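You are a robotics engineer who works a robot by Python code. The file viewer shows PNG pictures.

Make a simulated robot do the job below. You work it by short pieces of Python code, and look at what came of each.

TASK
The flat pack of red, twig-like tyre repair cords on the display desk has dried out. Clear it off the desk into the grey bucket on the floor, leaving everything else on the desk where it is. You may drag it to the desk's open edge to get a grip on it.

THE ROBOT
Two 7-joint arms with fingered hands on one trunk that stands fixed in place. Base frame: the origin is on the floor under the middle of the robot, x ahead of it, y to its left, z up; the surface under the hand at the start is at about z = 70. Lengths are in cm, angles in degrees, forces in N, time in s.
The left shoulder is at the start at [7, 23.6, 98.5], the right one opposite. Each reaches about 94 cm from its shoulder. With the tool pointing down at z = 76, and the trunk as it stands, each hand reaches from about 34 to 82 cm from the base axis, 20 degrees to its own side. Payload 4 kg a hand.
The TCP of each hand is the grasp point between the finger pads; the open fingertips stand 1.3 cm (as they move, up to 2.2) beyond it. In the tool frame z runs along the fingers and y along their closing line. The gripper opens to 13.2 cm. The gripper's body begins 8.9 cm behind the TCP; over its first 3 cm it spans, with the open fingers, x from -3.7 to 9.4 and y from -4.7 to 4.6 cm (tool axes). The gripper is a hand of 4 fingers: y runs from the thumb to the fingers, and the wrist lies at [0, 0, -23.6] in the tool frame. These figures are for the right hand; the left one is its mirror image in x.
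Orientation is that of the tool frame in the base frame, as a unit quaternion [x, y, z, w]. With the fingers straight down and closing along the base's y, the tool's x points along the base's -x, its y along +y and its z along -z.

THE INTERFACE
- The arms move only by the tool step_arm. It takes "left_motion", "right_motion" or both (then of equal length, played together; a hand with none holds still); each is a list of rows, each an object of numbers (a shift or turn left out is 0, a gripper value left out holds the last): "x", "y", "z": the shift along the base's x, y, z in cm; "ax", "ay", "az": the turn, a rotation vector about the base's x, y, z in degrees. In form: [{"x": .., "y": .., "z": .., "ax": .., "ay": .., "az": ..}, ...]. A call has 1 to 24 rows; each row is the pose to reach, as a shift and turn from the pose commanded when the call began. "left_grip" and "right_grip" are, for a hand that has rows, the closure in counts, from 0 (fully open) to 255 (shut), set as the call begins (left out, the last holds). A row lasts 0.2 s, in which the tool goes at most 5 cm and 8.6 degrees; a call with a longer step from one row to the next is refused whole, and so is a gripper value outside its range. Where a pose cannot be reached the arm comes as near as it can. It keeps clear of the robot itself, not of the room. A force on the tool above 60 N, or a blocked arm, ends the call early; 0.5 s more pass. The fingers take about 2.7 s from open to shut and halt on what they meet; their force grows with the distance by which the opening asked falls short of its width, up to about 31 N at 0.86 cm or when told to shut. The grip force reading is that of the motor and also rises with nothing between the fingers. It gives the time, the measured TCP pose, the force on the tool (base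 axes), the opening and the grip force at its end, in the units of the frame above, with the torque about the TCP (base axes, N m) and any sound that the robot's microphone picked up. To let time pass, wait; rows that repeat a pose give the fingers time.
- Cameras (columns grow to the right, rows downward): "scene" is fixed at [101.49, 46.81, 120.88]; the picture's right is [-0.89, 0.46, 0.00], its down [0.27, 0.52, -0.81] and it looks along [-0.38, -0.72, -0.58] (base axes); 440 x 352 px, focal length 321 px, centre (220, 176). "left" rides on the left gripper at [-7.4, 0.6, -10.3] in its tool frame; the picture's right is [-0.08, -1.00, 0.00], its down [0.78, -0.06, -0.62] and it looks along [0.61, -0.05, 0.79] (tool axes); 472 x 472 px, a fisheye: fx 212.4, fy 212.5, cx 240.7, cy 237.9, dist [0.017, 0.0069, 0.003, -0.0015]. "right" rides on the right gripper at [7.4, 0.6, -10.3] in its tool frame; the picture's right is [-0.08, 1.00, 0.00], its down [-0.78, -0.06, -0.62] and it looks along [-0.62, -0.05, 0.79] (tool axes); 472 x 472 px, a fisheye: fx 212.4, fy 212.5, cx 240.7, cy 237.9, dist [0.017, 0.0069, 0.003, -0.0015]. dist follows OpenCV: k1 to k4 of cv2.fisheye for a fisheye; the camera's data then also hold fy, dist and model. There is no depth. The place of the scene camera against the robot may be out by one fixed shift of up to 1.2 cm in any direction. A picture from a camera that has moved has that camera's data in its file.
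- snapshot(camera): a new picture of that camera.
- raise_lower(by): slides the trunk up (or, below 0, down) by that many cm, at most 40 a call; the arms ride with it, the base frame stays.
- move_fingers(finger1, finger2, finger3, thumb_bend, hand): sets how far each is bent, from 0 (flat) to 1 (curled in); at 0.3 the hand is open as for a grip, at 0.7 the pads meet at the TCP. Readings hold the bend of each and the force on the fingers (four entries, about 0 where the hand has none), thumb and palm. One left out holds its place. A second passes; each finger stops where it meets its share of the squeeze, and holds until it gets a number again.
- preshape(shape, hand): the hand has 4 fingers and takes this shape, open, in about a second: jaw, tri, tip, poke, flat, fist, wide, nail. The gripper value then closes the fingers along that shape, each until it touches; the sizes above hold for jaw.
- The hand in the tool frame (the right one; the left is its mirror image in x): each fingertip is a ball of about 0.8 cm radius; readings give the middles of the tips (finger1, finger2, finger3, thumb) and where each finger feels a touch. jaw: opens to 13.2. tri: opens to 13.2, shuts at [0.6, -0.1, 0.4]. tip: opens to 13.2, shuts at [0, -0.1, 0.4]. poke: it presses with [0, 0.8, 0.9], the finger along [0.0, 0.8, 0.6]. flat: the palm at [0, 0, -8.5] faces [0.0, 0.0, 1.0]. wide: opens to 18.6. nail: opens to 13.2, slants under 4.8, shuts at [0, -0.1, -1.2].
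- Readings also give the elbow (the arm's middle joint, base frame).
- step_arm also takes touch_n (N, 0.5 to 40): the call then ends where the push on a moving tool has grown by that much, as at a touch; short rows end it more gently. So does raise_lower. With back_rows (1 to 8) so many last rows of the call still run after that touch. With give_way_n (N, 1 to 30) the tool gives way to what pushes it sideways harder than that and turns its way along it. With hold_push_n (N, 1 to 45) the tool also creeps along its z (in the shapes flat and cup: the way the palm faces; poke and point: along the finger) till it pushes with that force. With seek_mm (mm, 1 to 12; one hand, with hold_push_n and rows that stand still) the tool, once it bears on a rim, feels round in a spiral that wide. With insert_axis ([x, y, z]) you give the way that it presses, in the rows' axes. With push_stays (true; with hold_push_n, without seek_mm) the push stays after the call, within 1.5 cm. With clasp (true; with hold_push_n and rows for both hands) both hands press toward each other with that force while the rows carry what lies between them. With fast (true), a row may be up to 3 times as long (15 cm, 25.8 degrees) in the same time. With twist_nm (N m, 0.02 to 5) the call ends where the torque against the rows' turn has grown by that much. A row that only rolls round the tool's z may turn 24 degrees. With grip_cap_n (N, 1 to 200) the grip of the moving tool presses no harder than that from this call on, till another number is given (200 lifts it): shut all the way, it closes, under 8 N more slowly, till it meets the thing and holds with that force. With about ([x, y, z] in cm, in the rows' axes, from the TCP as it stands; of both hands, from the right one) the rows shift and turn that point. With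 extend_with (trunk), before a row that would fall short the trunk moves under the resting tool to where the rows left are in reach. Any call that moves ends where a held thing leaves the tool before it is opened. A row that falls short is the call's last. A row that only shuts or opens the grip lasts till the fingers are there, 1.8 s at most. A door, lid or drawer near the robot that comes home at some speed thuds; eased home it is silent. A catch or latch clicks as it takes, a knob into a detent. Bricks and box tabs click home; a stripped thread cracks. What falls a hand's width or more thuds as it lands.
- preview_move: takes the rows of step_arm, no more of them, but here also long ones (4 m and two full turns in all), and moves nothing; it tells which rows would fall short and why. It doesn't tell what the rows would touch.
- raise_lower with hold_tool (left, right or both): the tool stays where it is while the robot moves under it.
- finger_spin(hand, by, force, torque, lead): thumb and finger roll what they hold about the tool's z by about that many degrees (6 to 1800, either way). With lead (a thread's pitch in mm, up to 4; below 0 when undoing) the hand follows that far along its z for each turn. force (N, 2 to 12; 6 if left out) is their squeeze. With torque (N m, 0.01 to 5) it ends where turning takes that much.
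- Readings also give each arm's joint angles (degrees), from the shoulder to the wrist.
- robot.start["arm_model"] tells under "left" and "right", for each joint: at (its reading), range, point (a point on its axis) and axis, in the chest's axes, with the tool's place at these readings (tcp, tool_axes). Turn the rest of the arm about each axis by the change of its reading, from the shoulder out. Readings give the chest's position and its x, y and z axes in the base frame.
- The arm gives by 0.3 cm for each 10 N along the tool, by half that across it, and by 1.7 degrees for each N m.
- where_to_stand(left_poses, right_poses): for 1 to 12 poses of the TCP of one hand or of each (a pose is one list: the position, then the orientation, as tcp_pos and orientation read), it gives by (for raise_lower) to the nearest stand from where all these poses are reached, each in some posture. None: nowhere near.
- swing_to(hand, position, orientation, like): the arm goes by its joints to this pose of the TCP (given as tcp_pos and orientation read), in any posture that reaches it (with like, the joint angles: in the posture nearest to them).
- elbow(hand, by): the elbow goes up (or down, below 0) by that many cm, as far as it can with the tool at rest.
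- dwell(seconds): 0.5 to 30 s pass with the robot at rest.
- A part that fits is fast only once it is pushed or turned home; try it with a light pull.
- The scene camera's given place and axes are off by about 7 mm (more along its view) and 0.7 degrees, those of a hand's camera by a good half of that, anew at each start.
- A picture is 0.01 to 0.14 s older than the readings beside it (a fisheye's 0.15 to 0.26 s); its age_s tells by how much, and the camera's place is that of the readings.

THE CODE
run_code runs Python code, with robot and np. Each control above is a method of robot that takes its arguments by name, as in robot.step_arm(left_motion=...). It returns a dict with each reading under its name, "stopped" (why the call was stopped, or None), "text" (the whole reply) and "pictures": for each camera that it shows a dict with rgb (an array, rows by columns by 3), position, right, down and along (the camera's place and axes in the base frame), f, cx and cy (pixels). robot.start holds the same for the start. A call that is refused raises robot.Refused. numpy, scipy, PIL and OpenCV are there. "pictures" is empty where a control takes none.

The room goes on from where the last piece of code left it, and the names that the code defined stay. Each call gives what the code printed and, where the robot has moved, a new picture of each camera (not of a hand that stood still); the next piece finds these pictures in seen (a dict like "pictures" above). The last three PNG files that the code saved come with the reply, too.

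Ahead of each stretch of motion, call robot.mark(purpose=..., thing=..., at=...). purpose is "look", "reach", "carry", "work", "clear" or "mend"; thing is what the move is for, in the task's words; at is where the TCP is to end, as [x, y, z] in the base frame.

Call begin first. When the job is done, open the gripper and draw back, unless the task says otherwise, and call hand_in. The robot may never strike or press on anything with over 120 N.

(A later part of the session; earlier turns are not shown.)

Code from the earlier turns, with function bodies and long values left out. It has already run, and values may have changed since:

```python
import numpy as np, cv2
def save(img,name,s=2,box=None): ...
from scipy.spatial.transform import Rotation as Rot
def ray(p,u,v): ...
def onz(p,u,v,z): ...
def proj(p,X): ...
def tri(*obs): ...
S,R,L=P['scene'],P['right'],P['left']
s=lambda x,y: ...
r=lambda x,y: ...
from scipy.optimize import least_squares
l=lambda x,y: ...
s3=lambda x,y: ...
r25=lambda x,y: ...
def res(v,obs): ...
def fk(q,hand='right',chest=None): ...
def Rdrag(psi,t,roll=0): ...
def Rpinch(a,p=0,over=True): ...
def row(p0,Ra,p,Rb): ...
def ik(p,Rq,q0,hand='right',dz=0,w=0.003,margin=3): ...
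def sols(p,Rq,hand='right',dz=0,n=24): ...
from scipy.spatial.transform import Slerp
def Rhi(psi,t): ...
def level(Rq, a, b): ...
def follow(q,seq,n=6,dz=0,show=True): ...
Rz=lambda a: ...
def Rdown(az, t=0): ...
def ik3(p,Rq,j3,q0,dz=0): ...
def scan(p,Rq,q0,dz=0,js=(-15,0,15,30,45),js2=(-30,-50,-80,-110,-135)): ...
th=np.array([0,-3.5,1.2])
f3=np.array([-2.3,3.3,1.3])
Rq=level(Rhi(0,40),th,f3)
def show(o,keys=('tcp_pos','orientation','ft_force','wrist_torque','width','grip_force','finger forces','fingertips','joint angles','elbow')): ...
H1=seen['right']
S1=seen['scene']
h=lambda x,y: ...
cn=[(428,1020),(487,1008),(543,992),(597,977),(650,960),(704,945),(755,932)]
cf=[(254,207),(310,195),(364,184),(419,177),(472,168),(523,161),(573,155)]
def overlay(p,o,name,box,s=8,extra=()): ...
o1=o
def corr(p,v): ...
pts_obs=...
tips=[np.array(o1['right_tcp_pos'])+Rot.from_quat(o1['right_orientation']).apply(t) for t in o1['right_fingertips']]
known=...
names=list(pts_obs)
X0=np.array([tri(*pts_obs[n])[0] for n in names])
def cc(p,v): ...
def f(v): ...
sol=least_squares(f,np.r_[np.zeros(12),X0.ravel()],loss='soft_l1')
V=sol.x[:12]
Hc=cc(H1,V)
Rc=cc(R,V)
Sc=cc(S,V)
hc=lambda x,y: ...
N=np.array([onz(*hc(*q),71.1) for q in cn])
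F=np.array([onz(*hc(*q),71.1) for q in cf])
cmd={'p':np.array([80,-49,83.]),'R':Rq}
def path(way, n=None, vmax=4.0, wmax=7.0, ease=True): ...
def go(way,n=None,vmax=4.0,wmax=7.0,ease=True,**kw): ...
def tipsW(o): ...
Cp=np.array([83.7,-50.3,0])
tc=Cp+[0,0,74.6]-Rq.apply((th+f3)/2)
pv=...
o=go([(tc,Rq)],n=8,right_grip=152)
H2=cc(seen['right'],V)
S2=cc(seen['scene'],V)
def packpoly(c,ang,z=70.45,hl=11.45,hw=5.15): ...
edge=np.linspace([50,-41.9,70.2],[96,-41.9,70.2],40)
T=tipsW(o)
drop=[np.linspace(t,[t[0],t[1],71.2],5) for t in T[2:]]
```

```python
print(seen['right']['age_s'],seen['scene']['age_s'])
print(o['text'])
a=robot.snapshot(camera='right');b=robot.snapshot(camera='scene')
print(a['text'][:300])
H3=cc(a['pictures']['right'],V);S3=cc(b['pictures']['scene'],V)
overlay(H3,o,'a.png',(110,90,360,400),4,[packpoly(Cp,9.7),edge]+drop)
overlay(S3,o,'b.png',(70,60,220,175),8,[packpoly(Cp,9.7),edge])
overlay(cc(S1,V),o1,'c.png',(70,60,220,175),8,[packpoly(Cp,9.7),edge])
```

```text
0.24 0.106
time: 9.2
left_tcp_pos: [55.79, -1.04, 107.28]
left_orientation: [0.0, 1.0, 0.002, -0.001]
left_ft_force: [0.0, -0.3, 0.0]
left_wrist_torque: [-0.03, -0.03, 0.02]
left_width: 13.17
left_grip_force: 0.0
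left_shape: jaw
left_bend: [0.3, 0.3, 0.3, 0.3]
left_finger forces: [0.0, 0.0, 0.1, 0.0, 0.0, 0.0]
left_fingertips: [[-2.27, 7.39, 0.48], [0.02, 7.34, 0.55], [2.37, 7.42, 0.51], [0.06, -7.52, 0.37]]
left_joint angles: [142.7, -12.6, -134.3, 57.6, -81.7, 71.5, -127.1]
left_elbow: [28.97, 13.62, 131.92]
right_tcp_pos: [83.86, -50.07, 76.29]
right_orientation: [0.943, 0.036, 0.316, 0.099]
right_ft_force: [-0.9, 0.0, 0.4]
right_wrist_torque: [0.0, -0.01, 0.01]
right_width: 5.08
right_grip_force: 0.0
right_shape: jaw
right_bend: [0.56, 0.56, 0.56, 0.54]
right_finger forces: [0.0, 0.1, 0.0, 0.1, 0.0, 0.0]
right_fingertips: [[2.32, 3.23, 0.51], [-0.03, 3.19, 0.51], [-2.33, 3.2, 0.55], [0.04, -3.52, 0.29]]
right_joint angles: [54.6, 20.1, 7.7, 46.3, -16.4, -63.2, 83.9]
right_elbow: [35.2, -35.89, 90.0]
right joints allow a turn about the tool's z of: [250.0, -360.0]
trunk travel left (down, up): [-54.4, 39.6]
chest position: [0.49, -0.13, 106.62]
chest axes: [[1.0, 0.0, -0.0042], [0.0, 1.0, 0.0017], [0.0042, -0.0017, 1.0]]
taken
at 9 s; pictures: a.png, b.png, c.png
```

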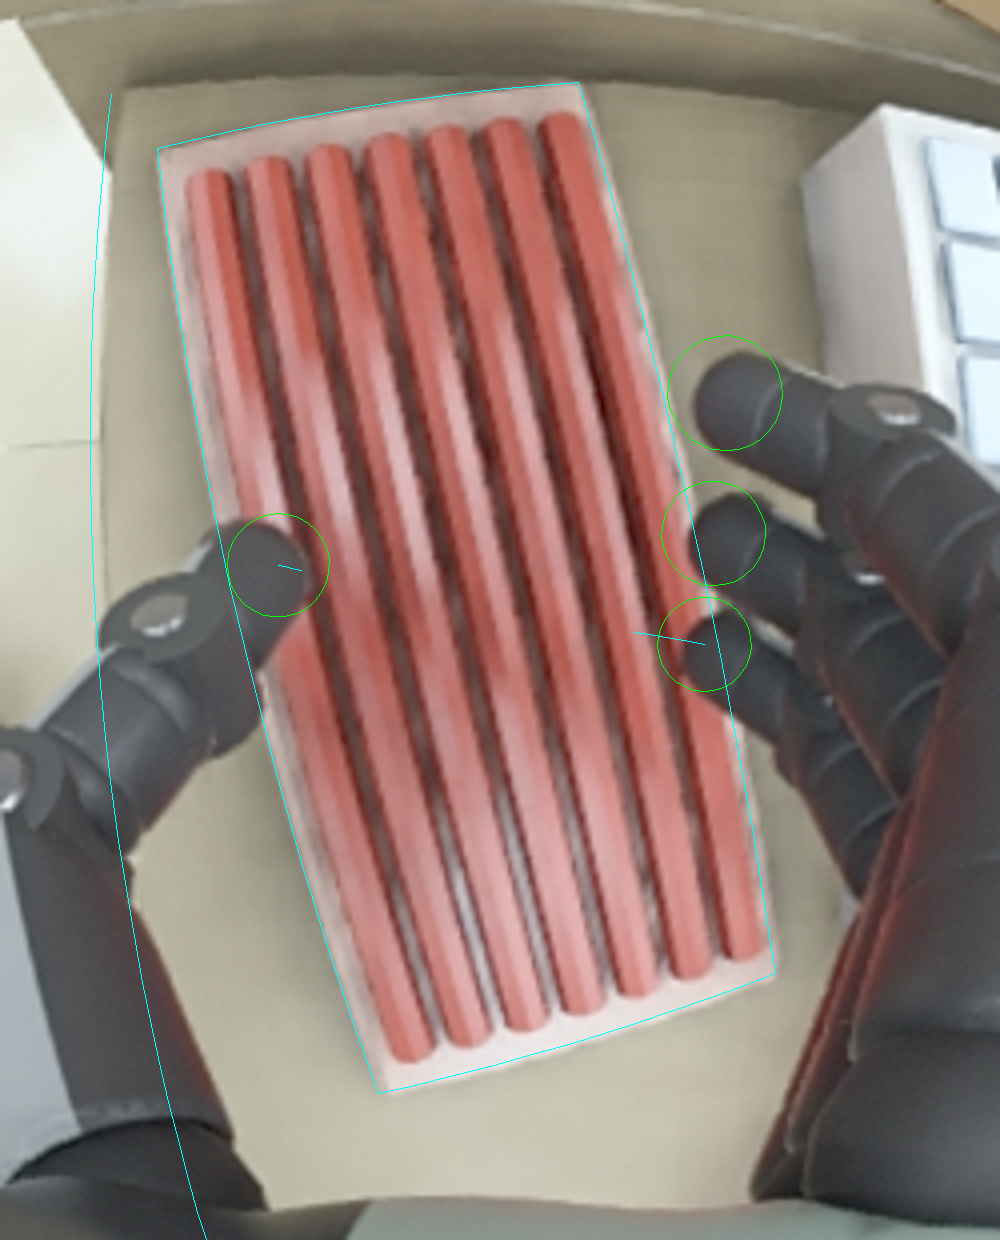

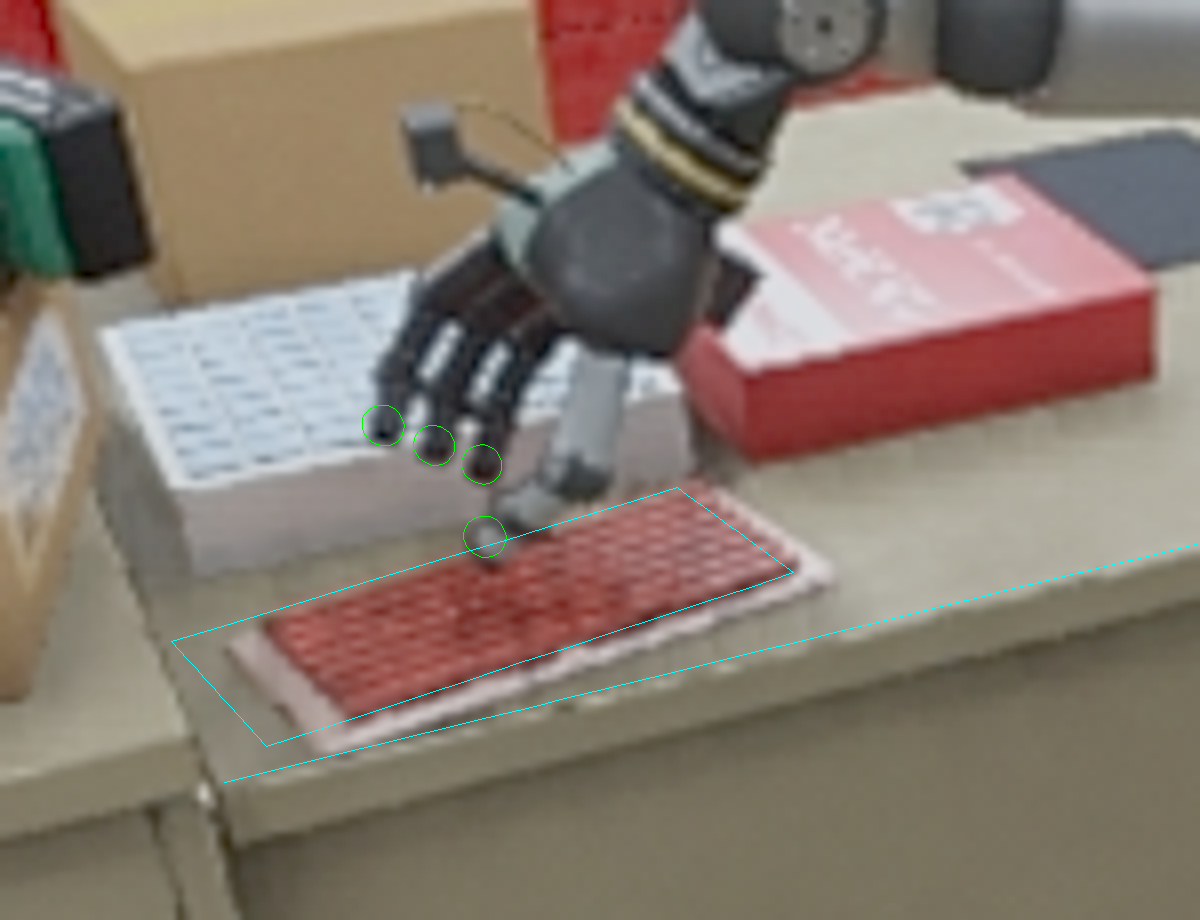

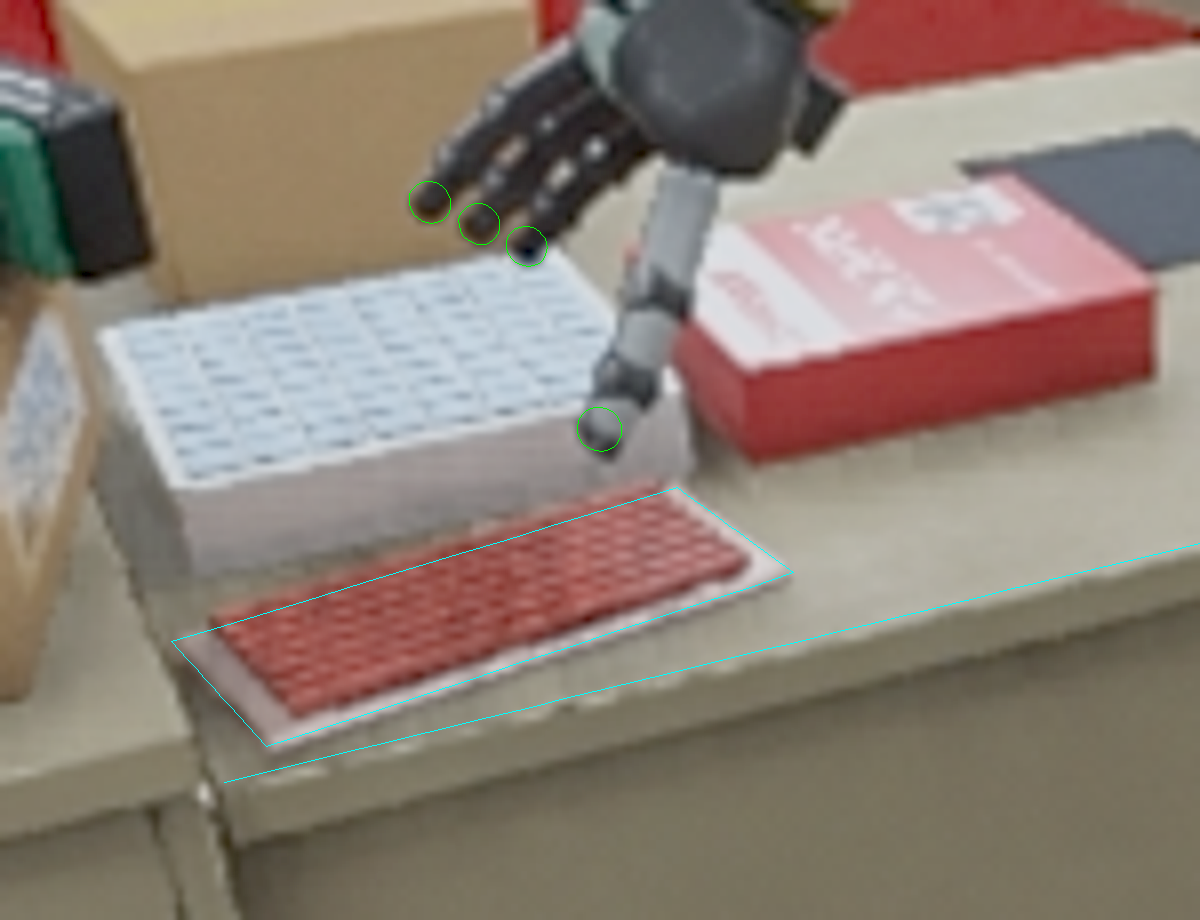

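```python
o=robot.dwell(seconds=0.5);show(o)
a=robot.snapshot(camera='right');b=robot.snapshot(camera='scene')
H3=cc(a['pictures']['right'],V);S3=cc(b['pictures']['scene'],V)
T=tipsW(o);drop=[np.linspace(t,[t[0],t[1],71.2],5) for t in T[2:]]
overlay(H3,o,'a.png',(110,90,360,400),4,[packpoly(Cp,9.7),edge]+drop)
overlay(S3,o,'b.png',(70,60,220,175),8,[packpoly(Cp,9.7),edge])
```

```text
t 9.7 stopped None chest [0.49, -0.13, 106.62]
  tcp_pos [83.86, -50.06, 76.28]
  orientation [0.943, 0.034, 0.316, 0.1]
  ft_force [-0.4, 0.3, -0.7]
  wrist_torque [0.0, -0.03, -0.03]
  width 5.2
  grip_force 0.0
  finger forces [0.0, 0.0, 0.1, 0.0, 0.1, 0.1]
  fingertips [[2.25, 3.37, 0.54], [0.0, 3.39, 0.63], [-2.3, 3.4, 0.59], [0.03, -3.66, 0.35]]
  joint angles [54.5, 20.1, 7.7, 46.3, -16.4, -63.2, 83.9]
  elbow [35.2, -35.89, 90.0]
at 10 s; pictures: scene, a.png, b.png
```

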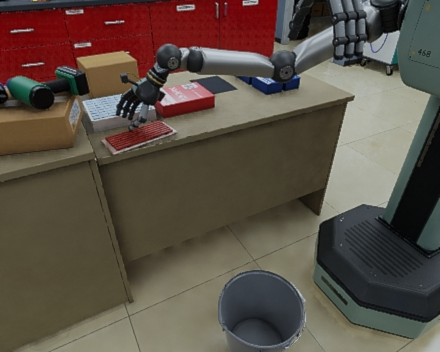

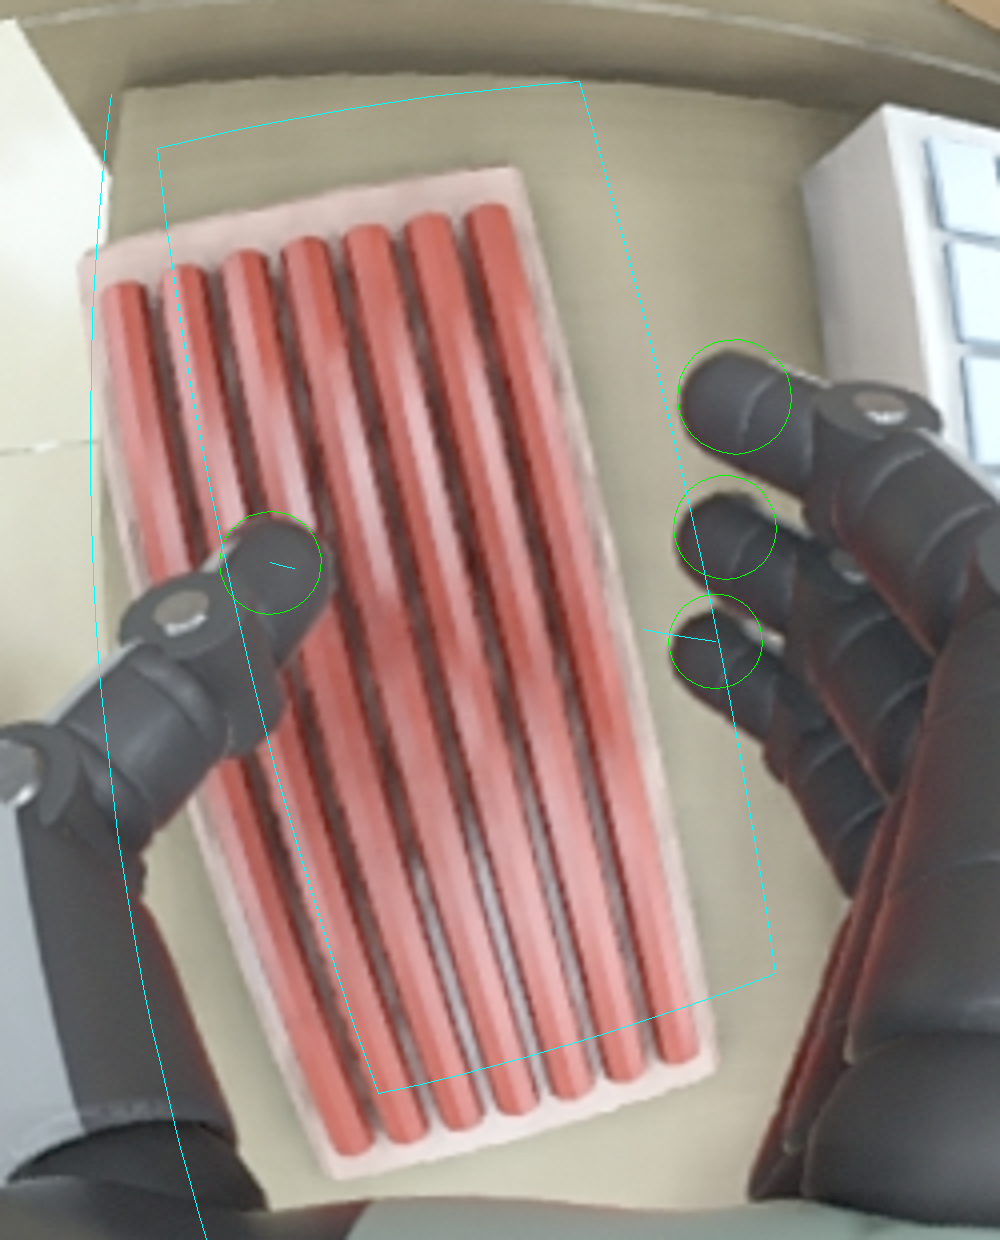

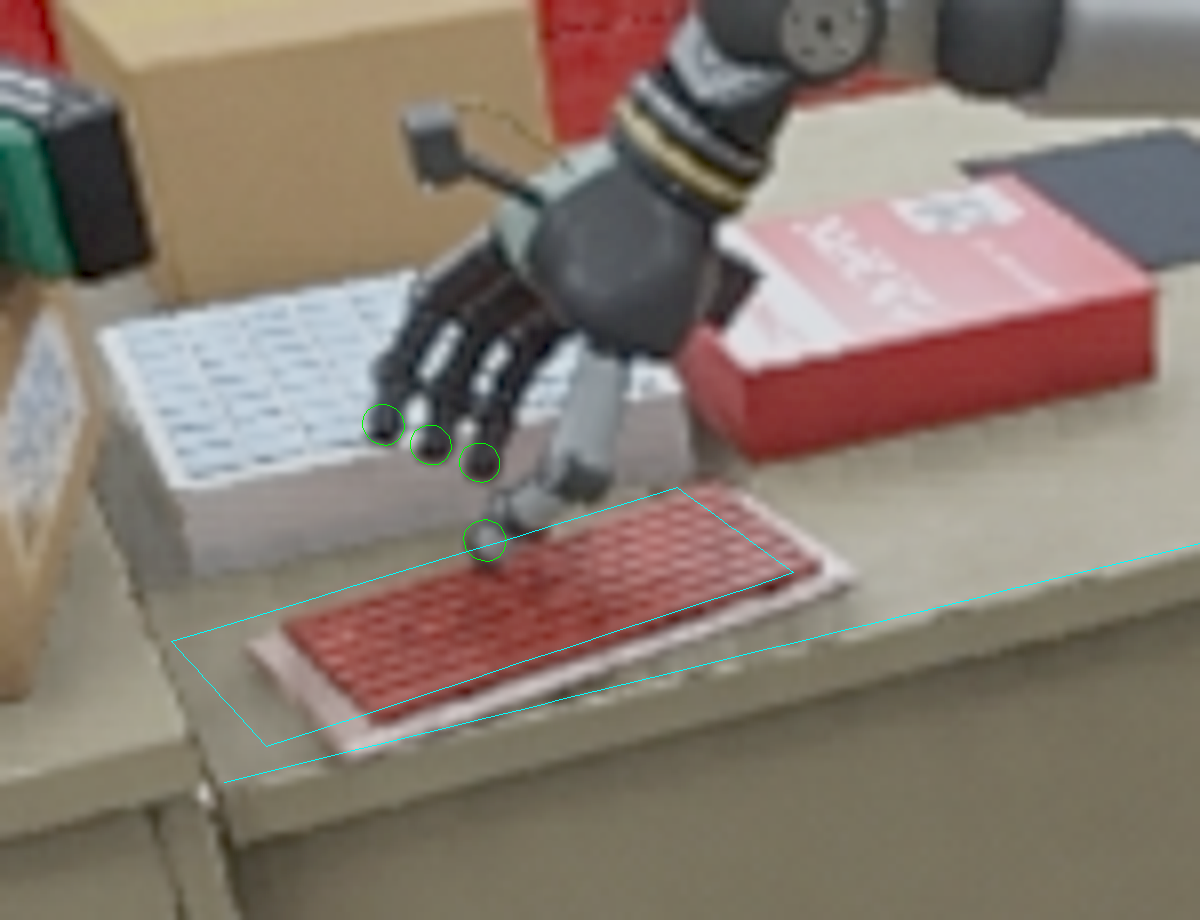

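```python
def fitpack(pts,idx=(0,1,2,3),x0=(81,-49,10)):
    # order: near-open, near-inner, far-inner, far-open
    sg=[(-1,1),(-1,-1),(1,-1),(1,1)]
    def f(v):
        u=np.array([np.cos(np.radians(v[2])),np.sin(np.radians(v[2]))]);w=np.array([-u[1],u[0]])
        return np.concatenate([v[:2]+sg[i][0]*11.45*u+sg[i][1]*5.15*w-p[:2] for i,p in zip(idx,pts)])
    s_=least_squares(f,x0);return s_.x,np.abs(s_.fun).max()
Ch=[onz(H3,110+x/4,90+y/4,70.45) for x,y in [(335,1180),(718,1068),(518,166),(80,256)]];print(Ch,fitpack(Ch))
Cs=[onz(S3,70+x/8,60+y/8,70.45) for x,y in [(855,580),(245,648),(345,752)]];print(Cs,fitpack(Cs,(0,2,3)))
```

```text
[array([ 68.9 , -45.73,  70.45]), array([ 70.77, -55.75,  70.45]), array([ 93.32, -51.77,  70.45]), array([ 91.51, -41.58,  70.45])] (array([ 81.13, -48.71,  10.21]), np.float64(0.061038167477121874))
[array([ 69.5 , -45.32,  70.45]), array([ 93.33, -51.48,  70.45]), array([ 91.58, -41.51,  70.45])] (array([ 81.33, -48.44,   9.76]), np.float64(0.32362309204565065))
at 10 s; pictures: none, as the robot has not moved
```

```python
Cp=np.array([81.13,-48.7,0]);th=np.array([0.0,-3.66,0.36]);f3=np.array([-2.3,3.4,0.58])
Rd=level(Rq,th,f3);print(np.degrees((Rd*Rq.inv()).as_rotvec()))
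at=lambda c,z,Rx:np.array([c[0],c[1],z])-Rx.apply((th+f3)/2)
robot.mark(purpose='reach',thing='pack of red tyre repair cords',at=at(Cp,72.0,Rd).tolist())
w=[(at(Cp,73.3,Rd),Rd),(at(Cp,71.4,Rd),Rd)]
rows=[row(cmd['p'],cmd['R'],cmd['p']+(w[0][0]-cmd['p'])*u,Slerp([0,1],Rot.concatenate([cmd['R'],Rd]))(u)) for u in (.25,.55,.82,1)]+[row(cmd['p'],cmd['R'],at(Cp,z,Rd),Rd) for z in np.arange(72.95,71.3,-0.2)]
o=robot.step_arm(right_motion=rows,touch_n=3);show(o);print(tipsW(o));print(o['text'])
```

```text
[-0.29  0.07  0.  ]
t 12.2 stopped stopped in row 8 (right hand): the force on the tool changed by as much as was asked; the commanded pose now lies on the row's line, as far along as the tool got chest [0.45, -0.11, 106.62]
  tcp_pos [81.87, -48.59, 73.99]
  orientation [0.943, 0.034, 0.316, 0.099]
  ft_force [0.2, 0.0, 2.3]
  wrist_torque [0.1, -0.01, -0.01]
  width 5.21
  grip_force 0.0
  finger forces [0.0, 0.0, 0.0, 0.1, 2.4, 0.0]
  fingertips [[2.36, 3.41, 0.52], [-0.01, 3.44, 0.52], [-2.3, 3.42, 0.5], [0.03, -3.66, 0.35]]
  joint angles [47.6, 18.6, 9.6, 55.2, -17.1, -65.2, 85.4]
  elbow [33.37, -34.99, 86.72]
  right_touch [None, None, None, [-0.67, -3.96, 1.42]]
[[ 84.07 -51.71  75.68]
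 [ 82.18 -52.04  74.29]
 [ 80.34 -52.31  72.96]
 [ 82.1  -45.06  72.97]]
time: 12.2
left_tcp_pos: [55.77, -1.04, 107.26]
left_orientation: [0.0, 1.0, 0.002, -0.001]
left_ft_force: [0.0, -0.2, 0.2]
left_wrist_torque: [-0.01, -0.03, -0.02]
left_width: 13.17
left_grip_force: 0.0
left_shape: jaw
left_bend: [0.3, 0.3, 0.3, 0.3]
left_finger forces: [0.1, 0.1, 0.0, 0.0, 0.0, 0.1]
left_fingertips: [[-2.27, 7.39, 0.48], [0.02, 7.34, 0.55], [2.37, 7.42, 0.51], [0.06, -7.52, 0.37]]
left_joint angles: [142.6, -12.7, -134.5, 57.5, -81.6, 71.6, -127.1]
left_elbow: [29.09, 13.43, 131.85]
right_tcp_pos: [81.87, -48.59, 73.99]
right_orientation: [0.943, 0.034, 0.316, 0.099]
right_ft_force: [0.2, 0.0, 2.3]
right_wrist_torque: [0.1, -0.01, -0.01]
right_width: 5.21
right_grip_force: 0.0
right_shape: jaw
right_bend: [0.54, 0.54, 0.54, 0.54]
right_finger forces: [0.0, 0.0, 0.0, 0.1, 2.4, 0.0]
right_fingertips: [[2.36, 3.41, 0.52], [-0.01, 3.44, 0.52], [-2.3, 3.42, 0.5], [0.03, -3.66, 0.35]]
right_touch: [-, -, -, [-0.67, -3.96, 1.42]]
right_joint angles: [47.6, 18.6, 9.6, 55.2, -17.1, -65.2, 85.4]
right_elbow: [33.37, -34.99, 86.72]
right joints allow a turn about the tool's z of: [250.0, -360.0]
trunk travel left (down, up): [-54.5, 39.5]
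chest position: [0.45, -0.11, 106.62]
chest axes: [[1.0, 0.0, -0.0038], [0.0, 1.0, 0.0015], [0.0038, -0.0015, 1.0]]
stopped in row 8 (right hand): the force on the tool changed by as much as was asked; the commanded pose now lies on the row's line, as far along as the tool got
at 12 s; pictures: scene, right
```

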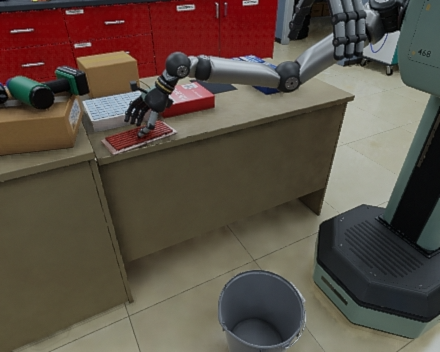

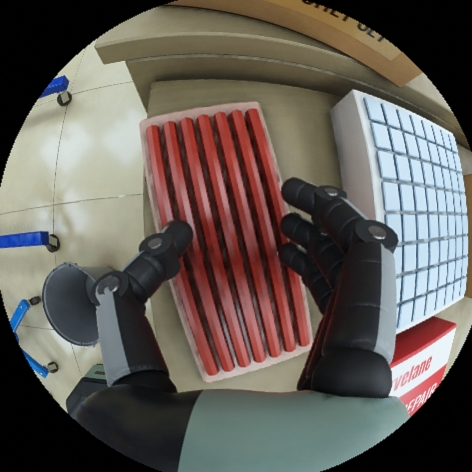

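```python
cmd['p']=np.array(o['right_tcp_pos']);cmd['R']=Rd
T=tipsW(o);piv=cmd['p']+Rd.apply(o['right_touch'][3]);print(piv)
dl=T[2]-T[3];dl[2]=0;dl/=np.linalg.norm(dl);axl=np.cross([0,0,1],dl)   # positive turn lowers finger3
def tilt(a,dz=0):
    Q=Rot.from_rotvec(axl*np.radians(a));return piv+Q.apply(cmd['p']-piv)+[0,0,dz],Q*cmd['R']
print(Rot.from_rotvec(axl*.1).apply(dl))
robot.mark(purpose='work',thing='pack of red tyre repair cords',at=tilt(3.5)[0].tolist())
rows=[row(cmd['p'],cmd['R'],*tilt(a)) for a in np.arange(0.7,5.7,0.7)]
o=robot.step_arm(right_motion=rows,touch_n=3);show(o);print(tipsW(o))
```

```text
[ 82.16 -45.05  71.64]
[-0.23 -0.97 -0.1 ]
t 13.9 stopped stopped in row 6 (right hand): the force on the tool changed by as much as was asked; the commanded pose now lies on the row's line, as far along as the tool got chest [0.44, -0.1, 106.62]
  tcp_pos [81.81, -48.79, 73.81]
  orientation [0.944, 0.026, 0.32, 0.081]
  ft_force [-0.3, -0.1, 2.1]
  wrist_torque [-0.09, 0.02, 0.0]
  width 5.34
  grip_force 0.1
  finger forces [0.1, 0.1, 2.4, 0.0, 0.0, 0.0]
  fingertips [[2.36, 3.41, 0.52], [-0.01, 3.44, 0.52], [-2.28, 3.47, 0.51], [-0.05, -3.7, 0.43]]
  joint angles [48.0, 18.0, 12.6, 54.4, -18.5, -65.3, 85.3]
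  elbow [33.35, -35.18, 87.08]
  right_touch [None, None, [-2.77, 3.53, 1.41], None]
[[ 83.99 -51.98  75.4 ]
 [ 82.11 -52.25  73.98]
 [ 80.3  -52.51  72.63]
 [ 82.04 -45.21  72.82]]
at 14 s; pictures: scene
```

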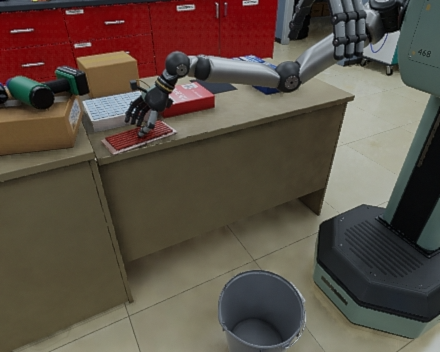

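```python
cmd['p']=np.array(o['right_tcp_pos']);cmd['R']=Rot.from_quat(o['right_orientation'])
print(cmd['p']+cmd['R'].apply(o['right_touch'][2]))
robot.mark(purpose='work',thing='pack of red tyre repair cords',at=(cmd['p']-[0,0,0.25]).tolist())
try:
    o=robot.step_arm(right_motion=[dict(z=0.0)]*3,hold_push_n=8,insert_axis=[0,0,-1]);show(o);print(tipsW(o));print(o['text'][-400:])
except robot.Refused as e: print('refused',e)
```

```text
[ 80.46 -52.74  71.64]
t 14.7 stopped None chest [0.3, 0.03, 106.56]
  tcp_pos [81.81, -48.78, 73.79]
  orientation [0.943, 0.028, 0.323, 0.078]
  ft_force [-1.7, -0.5, 7.2]
  wrist_torque [-0.31, 0.11, -0.02]
  width 5.37
  grip_force 0.0
  finger forces [0.1, 0.1, 7.7, 0.1, 0.0, 0.0]
  fingertips [[2.36, 3.41, 0.52], [-0.01, 3.44, 0.52], [-2.28, 3.47, 0.51], [-0.05, -3.7, 0.43]]
  joint angles [47.9, 18.0, 13.0, 54.3, -18.7, -64.7, 85.1]
  elbow [33.38, -34.59, 86.65]
  right_touch [None, None, [-2.91, 3.46, 1.41], None]
[[ 84.   -51.97  75.37]
 [ 82.13 -52.24  73.95]
 [ 80.33 -52.5   72.59]
 [ 82.03 -45.19  72.81]]
 3.47, 0.51], [-0.05, -3.7, 0.43]]
right_touch: [-, -, [-2.91, 3.46, 1.41], -]
right_joint angles: [47.9, 18.0, 13.0, 54.3, -18.7, -64.7, 85.1]
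right_elbow: [33.38, -34.59, 86.65]
right joints allow a turn about the tool's z of: [250.0, -360.0]
trunk travel left (down, up): [-54.5, 39.5]
chest position: [0.3, 0.03, 106.56]
chest axes: [[1.0, 0.0, -0.003], [0.0, 1.0, 0.0009], [0.003, -0.0009, 1.0]]
at 15 s; pictures: scene
```

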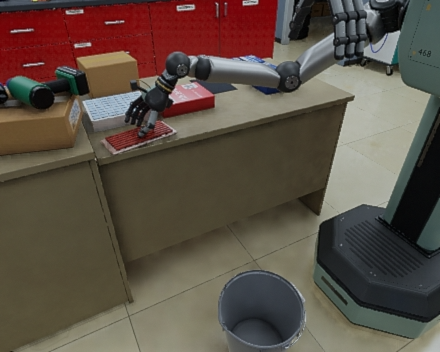

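```python
pS=cmd['p'].copy();RS=cmd['R'];Ce=np.array([67.5,-44.3,0]);DA=-35.
mid=(tipsW(o)[2]+tipsW(o)[3])/2;mid[2]=71.64
def dragpose(u,roll):
    Q=Rot.from_rotvec(axl*np.radians(roll));p=mid+Q.apply(pS-mid);Rr=Q*RS
    Z=Rz(DA*u);return Cp+(Ce-Cp)*u+Z.apply(p-Cp),Z*Rr
state=dict(u=0.,roll=0.)
def drag(u1,roll1,n,push=9):
    u0,r0=state['u'],state['roll'];pa,Ra=dragpose(u0,r0)
    rows=[row(pa,Ra,*dragpose(u0+(u1-u0)*k/n,r0+(roll1-r0)*min(1,2*k/n))) for k in range(1,n+1)]
    o=robot.step_arm(right_motion=rows,hold_push_n=push,insert_axis=[0,0,-1]);state.update(u=u1,roll=roll1);return o
robot.mark(purpose='work',thing='pack of red tyre repair cords',at=dragpose(1,-0.8)[0].tolist())
o=drag(0.25,-0.8,7);show(o);print(dragpose(0.25,-0.8)[0])
def look(o,c,ang):
    global Hn,Sn
    Hn=cc(robot.snapshot(camera='right')['pictures']['right'],V);Sn=cc(robot.snapshot(camera='scene')['pictures']['scene'],V)
    overlay(Hn,o,'a.png',(70,60,400,410),3,[packpoly(c,ang),edge])
    overlay(Sn,o,'b.png',(90,60,260,175),7,[packpoly(c,ang),edge])
look(o,Cp+(Ce-Cp)*.25,10.2+DA*.25)
```

```text
t 16.6 stopped None chest [0.31, 0.03, 106.56]
  tcp_pos [78.46, -47.59, 74.01]
  orientation [0.941, -0.039, 0.317, 0.108]
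  ft_force [3.0, -0.3, 9.6]
  wrist_torque [0.0, 0.04, -0.04]
  width 5.24
  grip_force 0.0
  finger forces [0.0, 0.0, 3.9, 0.0, 4.8, 0.0]
  fingertips [[2.36, 3.41, 0.52], [-0.01, 3.44, 0.52], [-2.37, 3.39, 0.52], [0.09, -3.6, 0.39]]
  joint angles [39.8, 17.2, 8.5, 68.4, -10.8, -71.0, 91.3]
  elbow [30.4, -34.56, 83.25]
  right_touch [None, None, [-2.81, 3.34, 1.36], [-0.48, -3.99, 1.37]]
[ 78.39 -47.76  73.81]
at 17 s; pictures: scene, right, a.png, b.png
```

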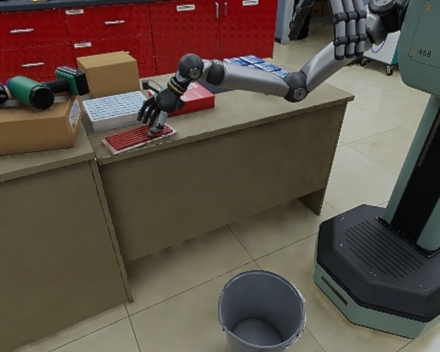

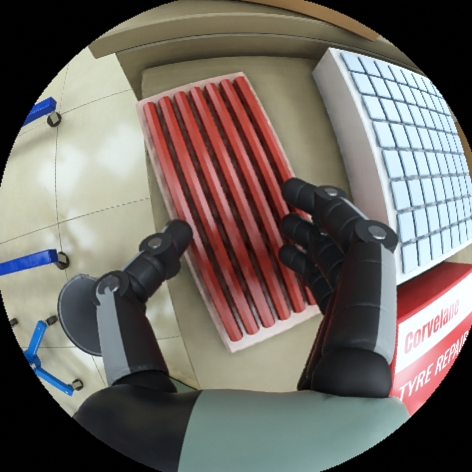

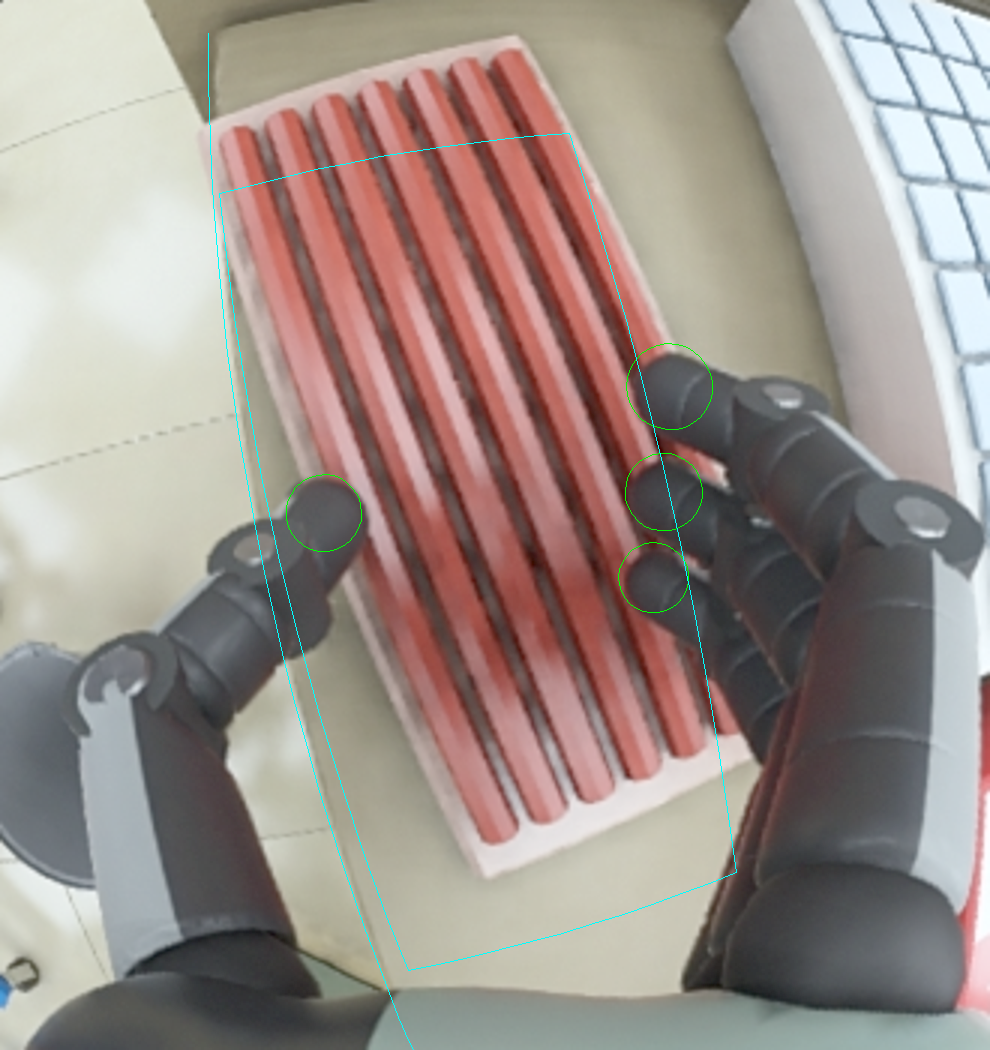

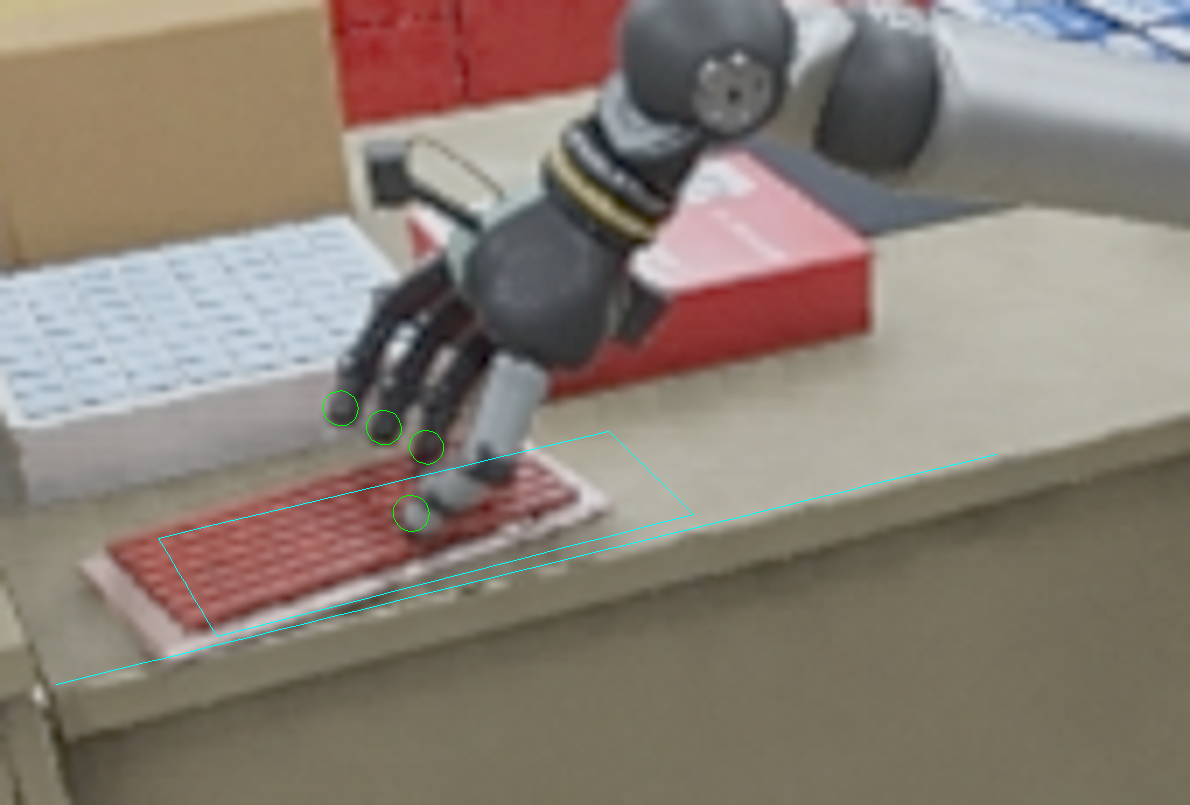

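```python
Ch=[onz(Hn,70+x/3,60+y/3,70.6) for x,y in [(485,880),(520,36),(200,127)]];pk,e=fitpack(Ch,(0,2,3));print(Ch,pk,e)
Cs=[onz(Sn,90+x/7,60+y/7,70.5) for x,y in [(608,505),(80,568),(163,657)]];print(fitpack(Cs,(0,2,3)))
print('edge',[onz(Hn,70+x/3,60+y/3,70.3) for x,y in [(218,32),(240,415),(335,830),(385,980)]])
for i in (2,3): print(np.array(o['right_tcp_pos'])+Rot.from_quat(o['right_orientation']).apply(o['right_touch'][i]))
save(Sn['rgb'],'c.png',14,(95,115,185,160))
```

```text
[array([ 68.86, -45.65,  70.6 ]), array([ 93.33, -51.77,  70.6 ]), array([ 91.56, -41.69,  70.6 ])] [ 81.13 -48.73  10.04] 0.09460313675157295
(array([ 81.26, -48.42,  10.39]), np.float64(0.37745793874923095))
edge [array([ 95.87, -42.25,  70.3 ]), array([ 82.44, -42.03,  70.3 ]), array([ 71.16, -42.02,  70.3 ]), array([ 65.83, -41.95,  70.3 ])]
[ 76.55 -51.14  71.85]
[ 79.45 -44.02  71.94]
at 17 s; pictures: c.png
```

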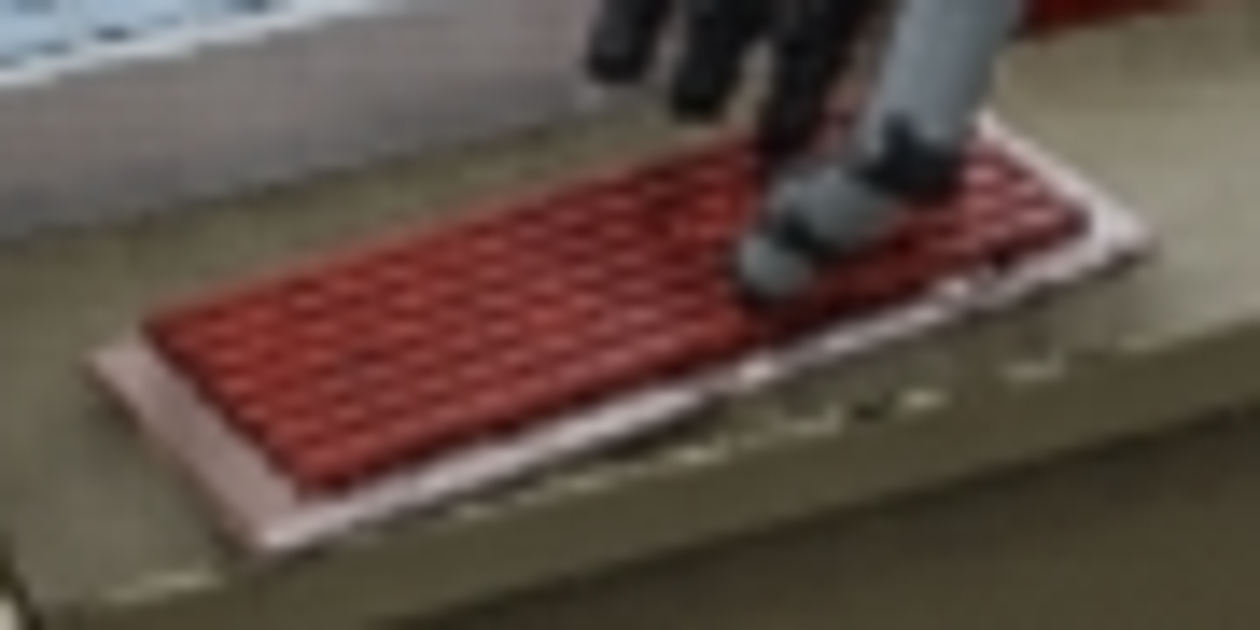

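```python
Cp=np.array([81.13,-48.72,0]);A0=10.1
ua=np.array([np.cos(np.radians(A0)),np.sin(np.radians(A0)),0]);wa=np.array([-ua[1],ua[0],0])
thc=np.array([0.0,-6.1,0.4]);f3c=np.array([-2.3,5.9,0.52])
Rs_=level(Rhi(0,38),thc+Rhi(0,38).inv().apply([0,0,-0.1]),f3c)
d=Rs_.apply(thc-f3c);Rs_=Rz(A0+90-4-np.degrees(np.arctan2(d[1],d[0])))*Rs_
print(Rs_.apply(thc-f3c),Rs_.apply([0,0,1]))
midc=(thc+f3c)/2
cen=Cp-1.0*ua+0.1*wa
ats=lambda z:np.array([cen[0],cen[1],z])-Rs_.apply(midc)
cmd['R']=dragpose(0.25,-0.8)[1];cmd['p']=np.array([78.39,-47.76,73.7])
print(ats(73.6),ats(71.3))
way=[(cmd['p']+[0,0,1.2],cmd['R']),(ats(73.8),Rs_)]
pv=robot.preview_move(right_motion=[row(cmd['p'],cmd['R'],*w) for w in way+[(ats(71.3),Rs_)]]);print(pv['text'])
robot.mark(purpose='mend',thing='pack of red tyre repair cords',at=ats(71.4).tolist())
sl=Slerp([0,1],Rot.concatenate([cmd['R'],Rs_]));up=cmd['p']+[0,0,1.4]
rows=[row(cmd['p'],cmd['R'],cmd['p']+[0,0,0.9],cmd['R'])]+[row(cmd['p'],cmd['R'],up+(ats(73.8)-up)*u,sl(u)) for u in (.08,.24,.44,.64,.82,.95,1)]
o=robot.step_arm(right_motion=rows,right_grip=22,grip_cap_n=8);show(o);print(tipsW(o))
cmd['p']=np.array(o['right_tcp_pos']);cmd['R']=Rot.from_quat(o['right_orientation'])
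look(o,Cp,A0)
```

```text
[-1.3  12.15  0.1 ] [ 0.61  0.06 -0.79]
[ 80.74 -48.62  74.66] [ 80.74 -48.62  72.36]
every row is in reach
right fingertips at the last pose, as now bent (base frame): [[83.6, -51.1, 73.3], [81.9, -51.7, 71.9], [80.1, -52.3, 70.6], [80.0, -45.0, 71.3]]
t 18.6 stopped None chest [0.39, -0.23, 106.57]
  tcp_pos [80.81, -48.49, 74.56]
  orientation [0.936, 0.138, 0.323, 0.006]
  ft_force [0.7, 0.1, -0.3]
  wrist_torque [0.01, 0.0, -0.01]
  width 11.97
  grip_force 0.0
  finger forces [0.0, 0.1, 0.0, 0.1, 0.1, 0.0]
  fingertips [[2.27, 6.8, 0.52], [-0.03, 6.78, 0.55], [-2.34, 6.81, 0.53], [-0.01, -7.0, 0.45]]
  joint angles [52.5, 17.3, 28.5, 48.3, -32.7, -68.9, 73.1]
  elbow [34.65, -35.06, 88.63]
[[ 84.57 -54.39  76.2 ]
 [ 82.85 -54.98  74.79]
 [ 81.1  -55.61  73.41]
 [ 79.29 -41.72  73.49]]
at 19 s; pictures: scene, right, a.png, b.png
```

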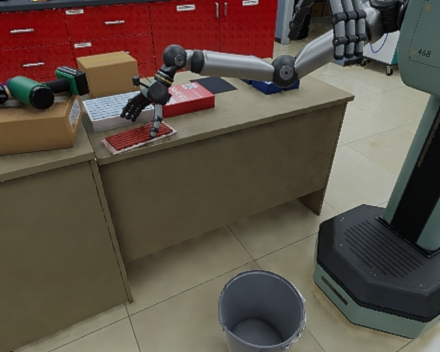

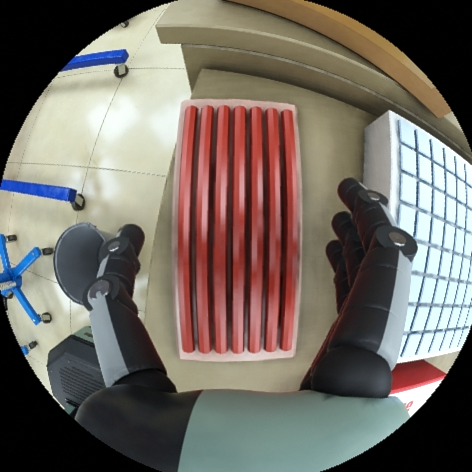

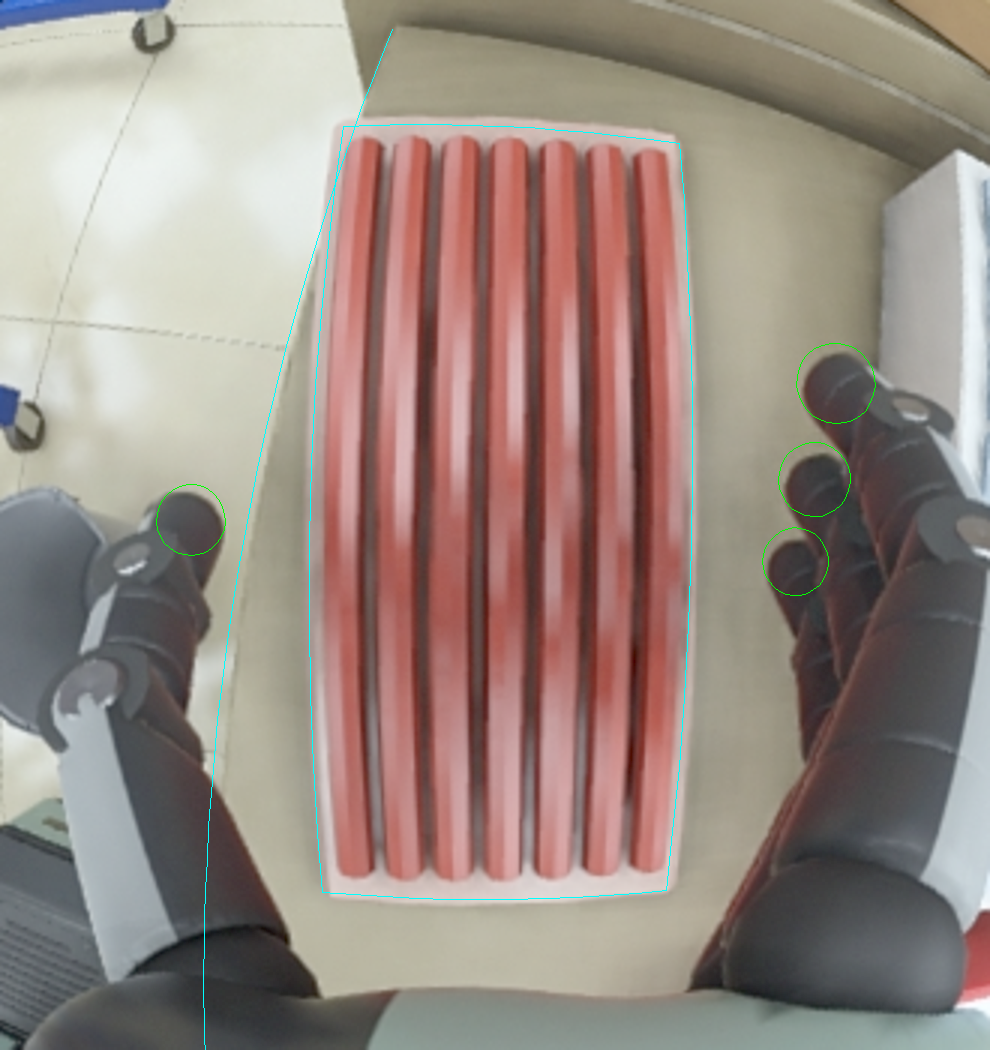

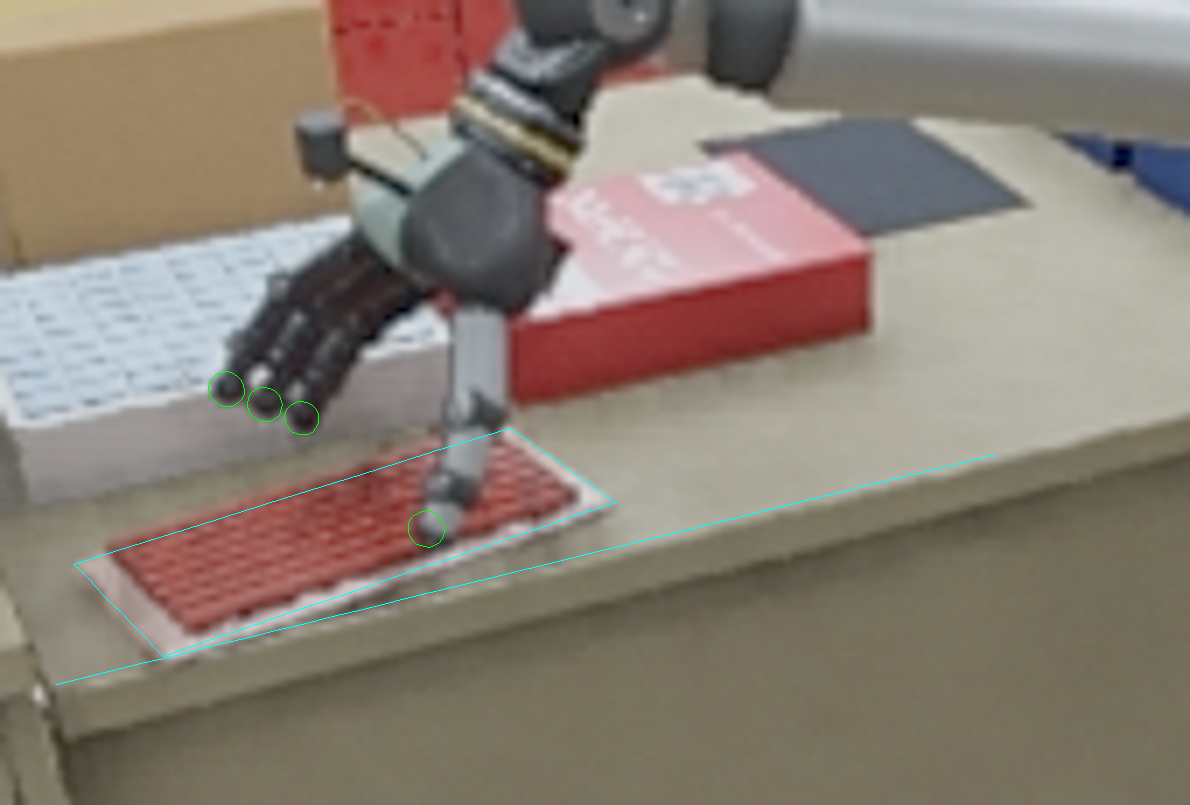

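```python
robot.mark(purpose='reach',thing='pack of red tyre repair cords',at=(cmd['p']+[0,-0.1,-2.1]).tolist())
rows=[dict(y=-0.1,z=float(z)) for z in (-0.5,-1.0,-1.35,-1.6,-1.8,-2.0,-2.2,-2.4,-2.6)]
o=robot.step_arm(right_motion=rows,touch_n=2.5);show(o);print(tipsW(o))
def touches(o):
    for i,t in enumerate(o.get('right_touch') or []):
        if t is not None: print('touch',i,np.array(o['right_tcp_pos'])+Rot.from_quat(o['right_orientation']).apply(t))
touches(o)
```

```text
t 20.8 stopped None chest [0.38, -0.22, 106.57]
  tcp_pos [80.73, -48.7, 71.86]
  orientation [0.936, 0.138, 0.323, 0.006]
  ft_force [0.3, 1.0, 0.5]
  wrist_torque [-0.02, 0.0, 0.01]
  width 11.97
  grip_force 0.1
  finger forces [0.0, 0.1, 0.2, 0.0, 0.1, 0.0]
  fingertips [[2.27, 6.8, 0.52], [-0.03, 6.78, 0.55], [-2.34, 6.93, 0.49], [-0.01, -7.0, 0.45]]
  joint angles [51.4, 17.8, 27.6, 45.5, -31.0, -65.2, 71.6]
  elbow [34.18, -35.5, 88.43]
[[ 84.49 -54.6   73.5 ]
 [ 82.77 -55.19  72.09]
 [ 81.03 -55.94  70.76]
 [ 79.21 -41.93  70.79]]
at 21 s; pictures: scene, right
```

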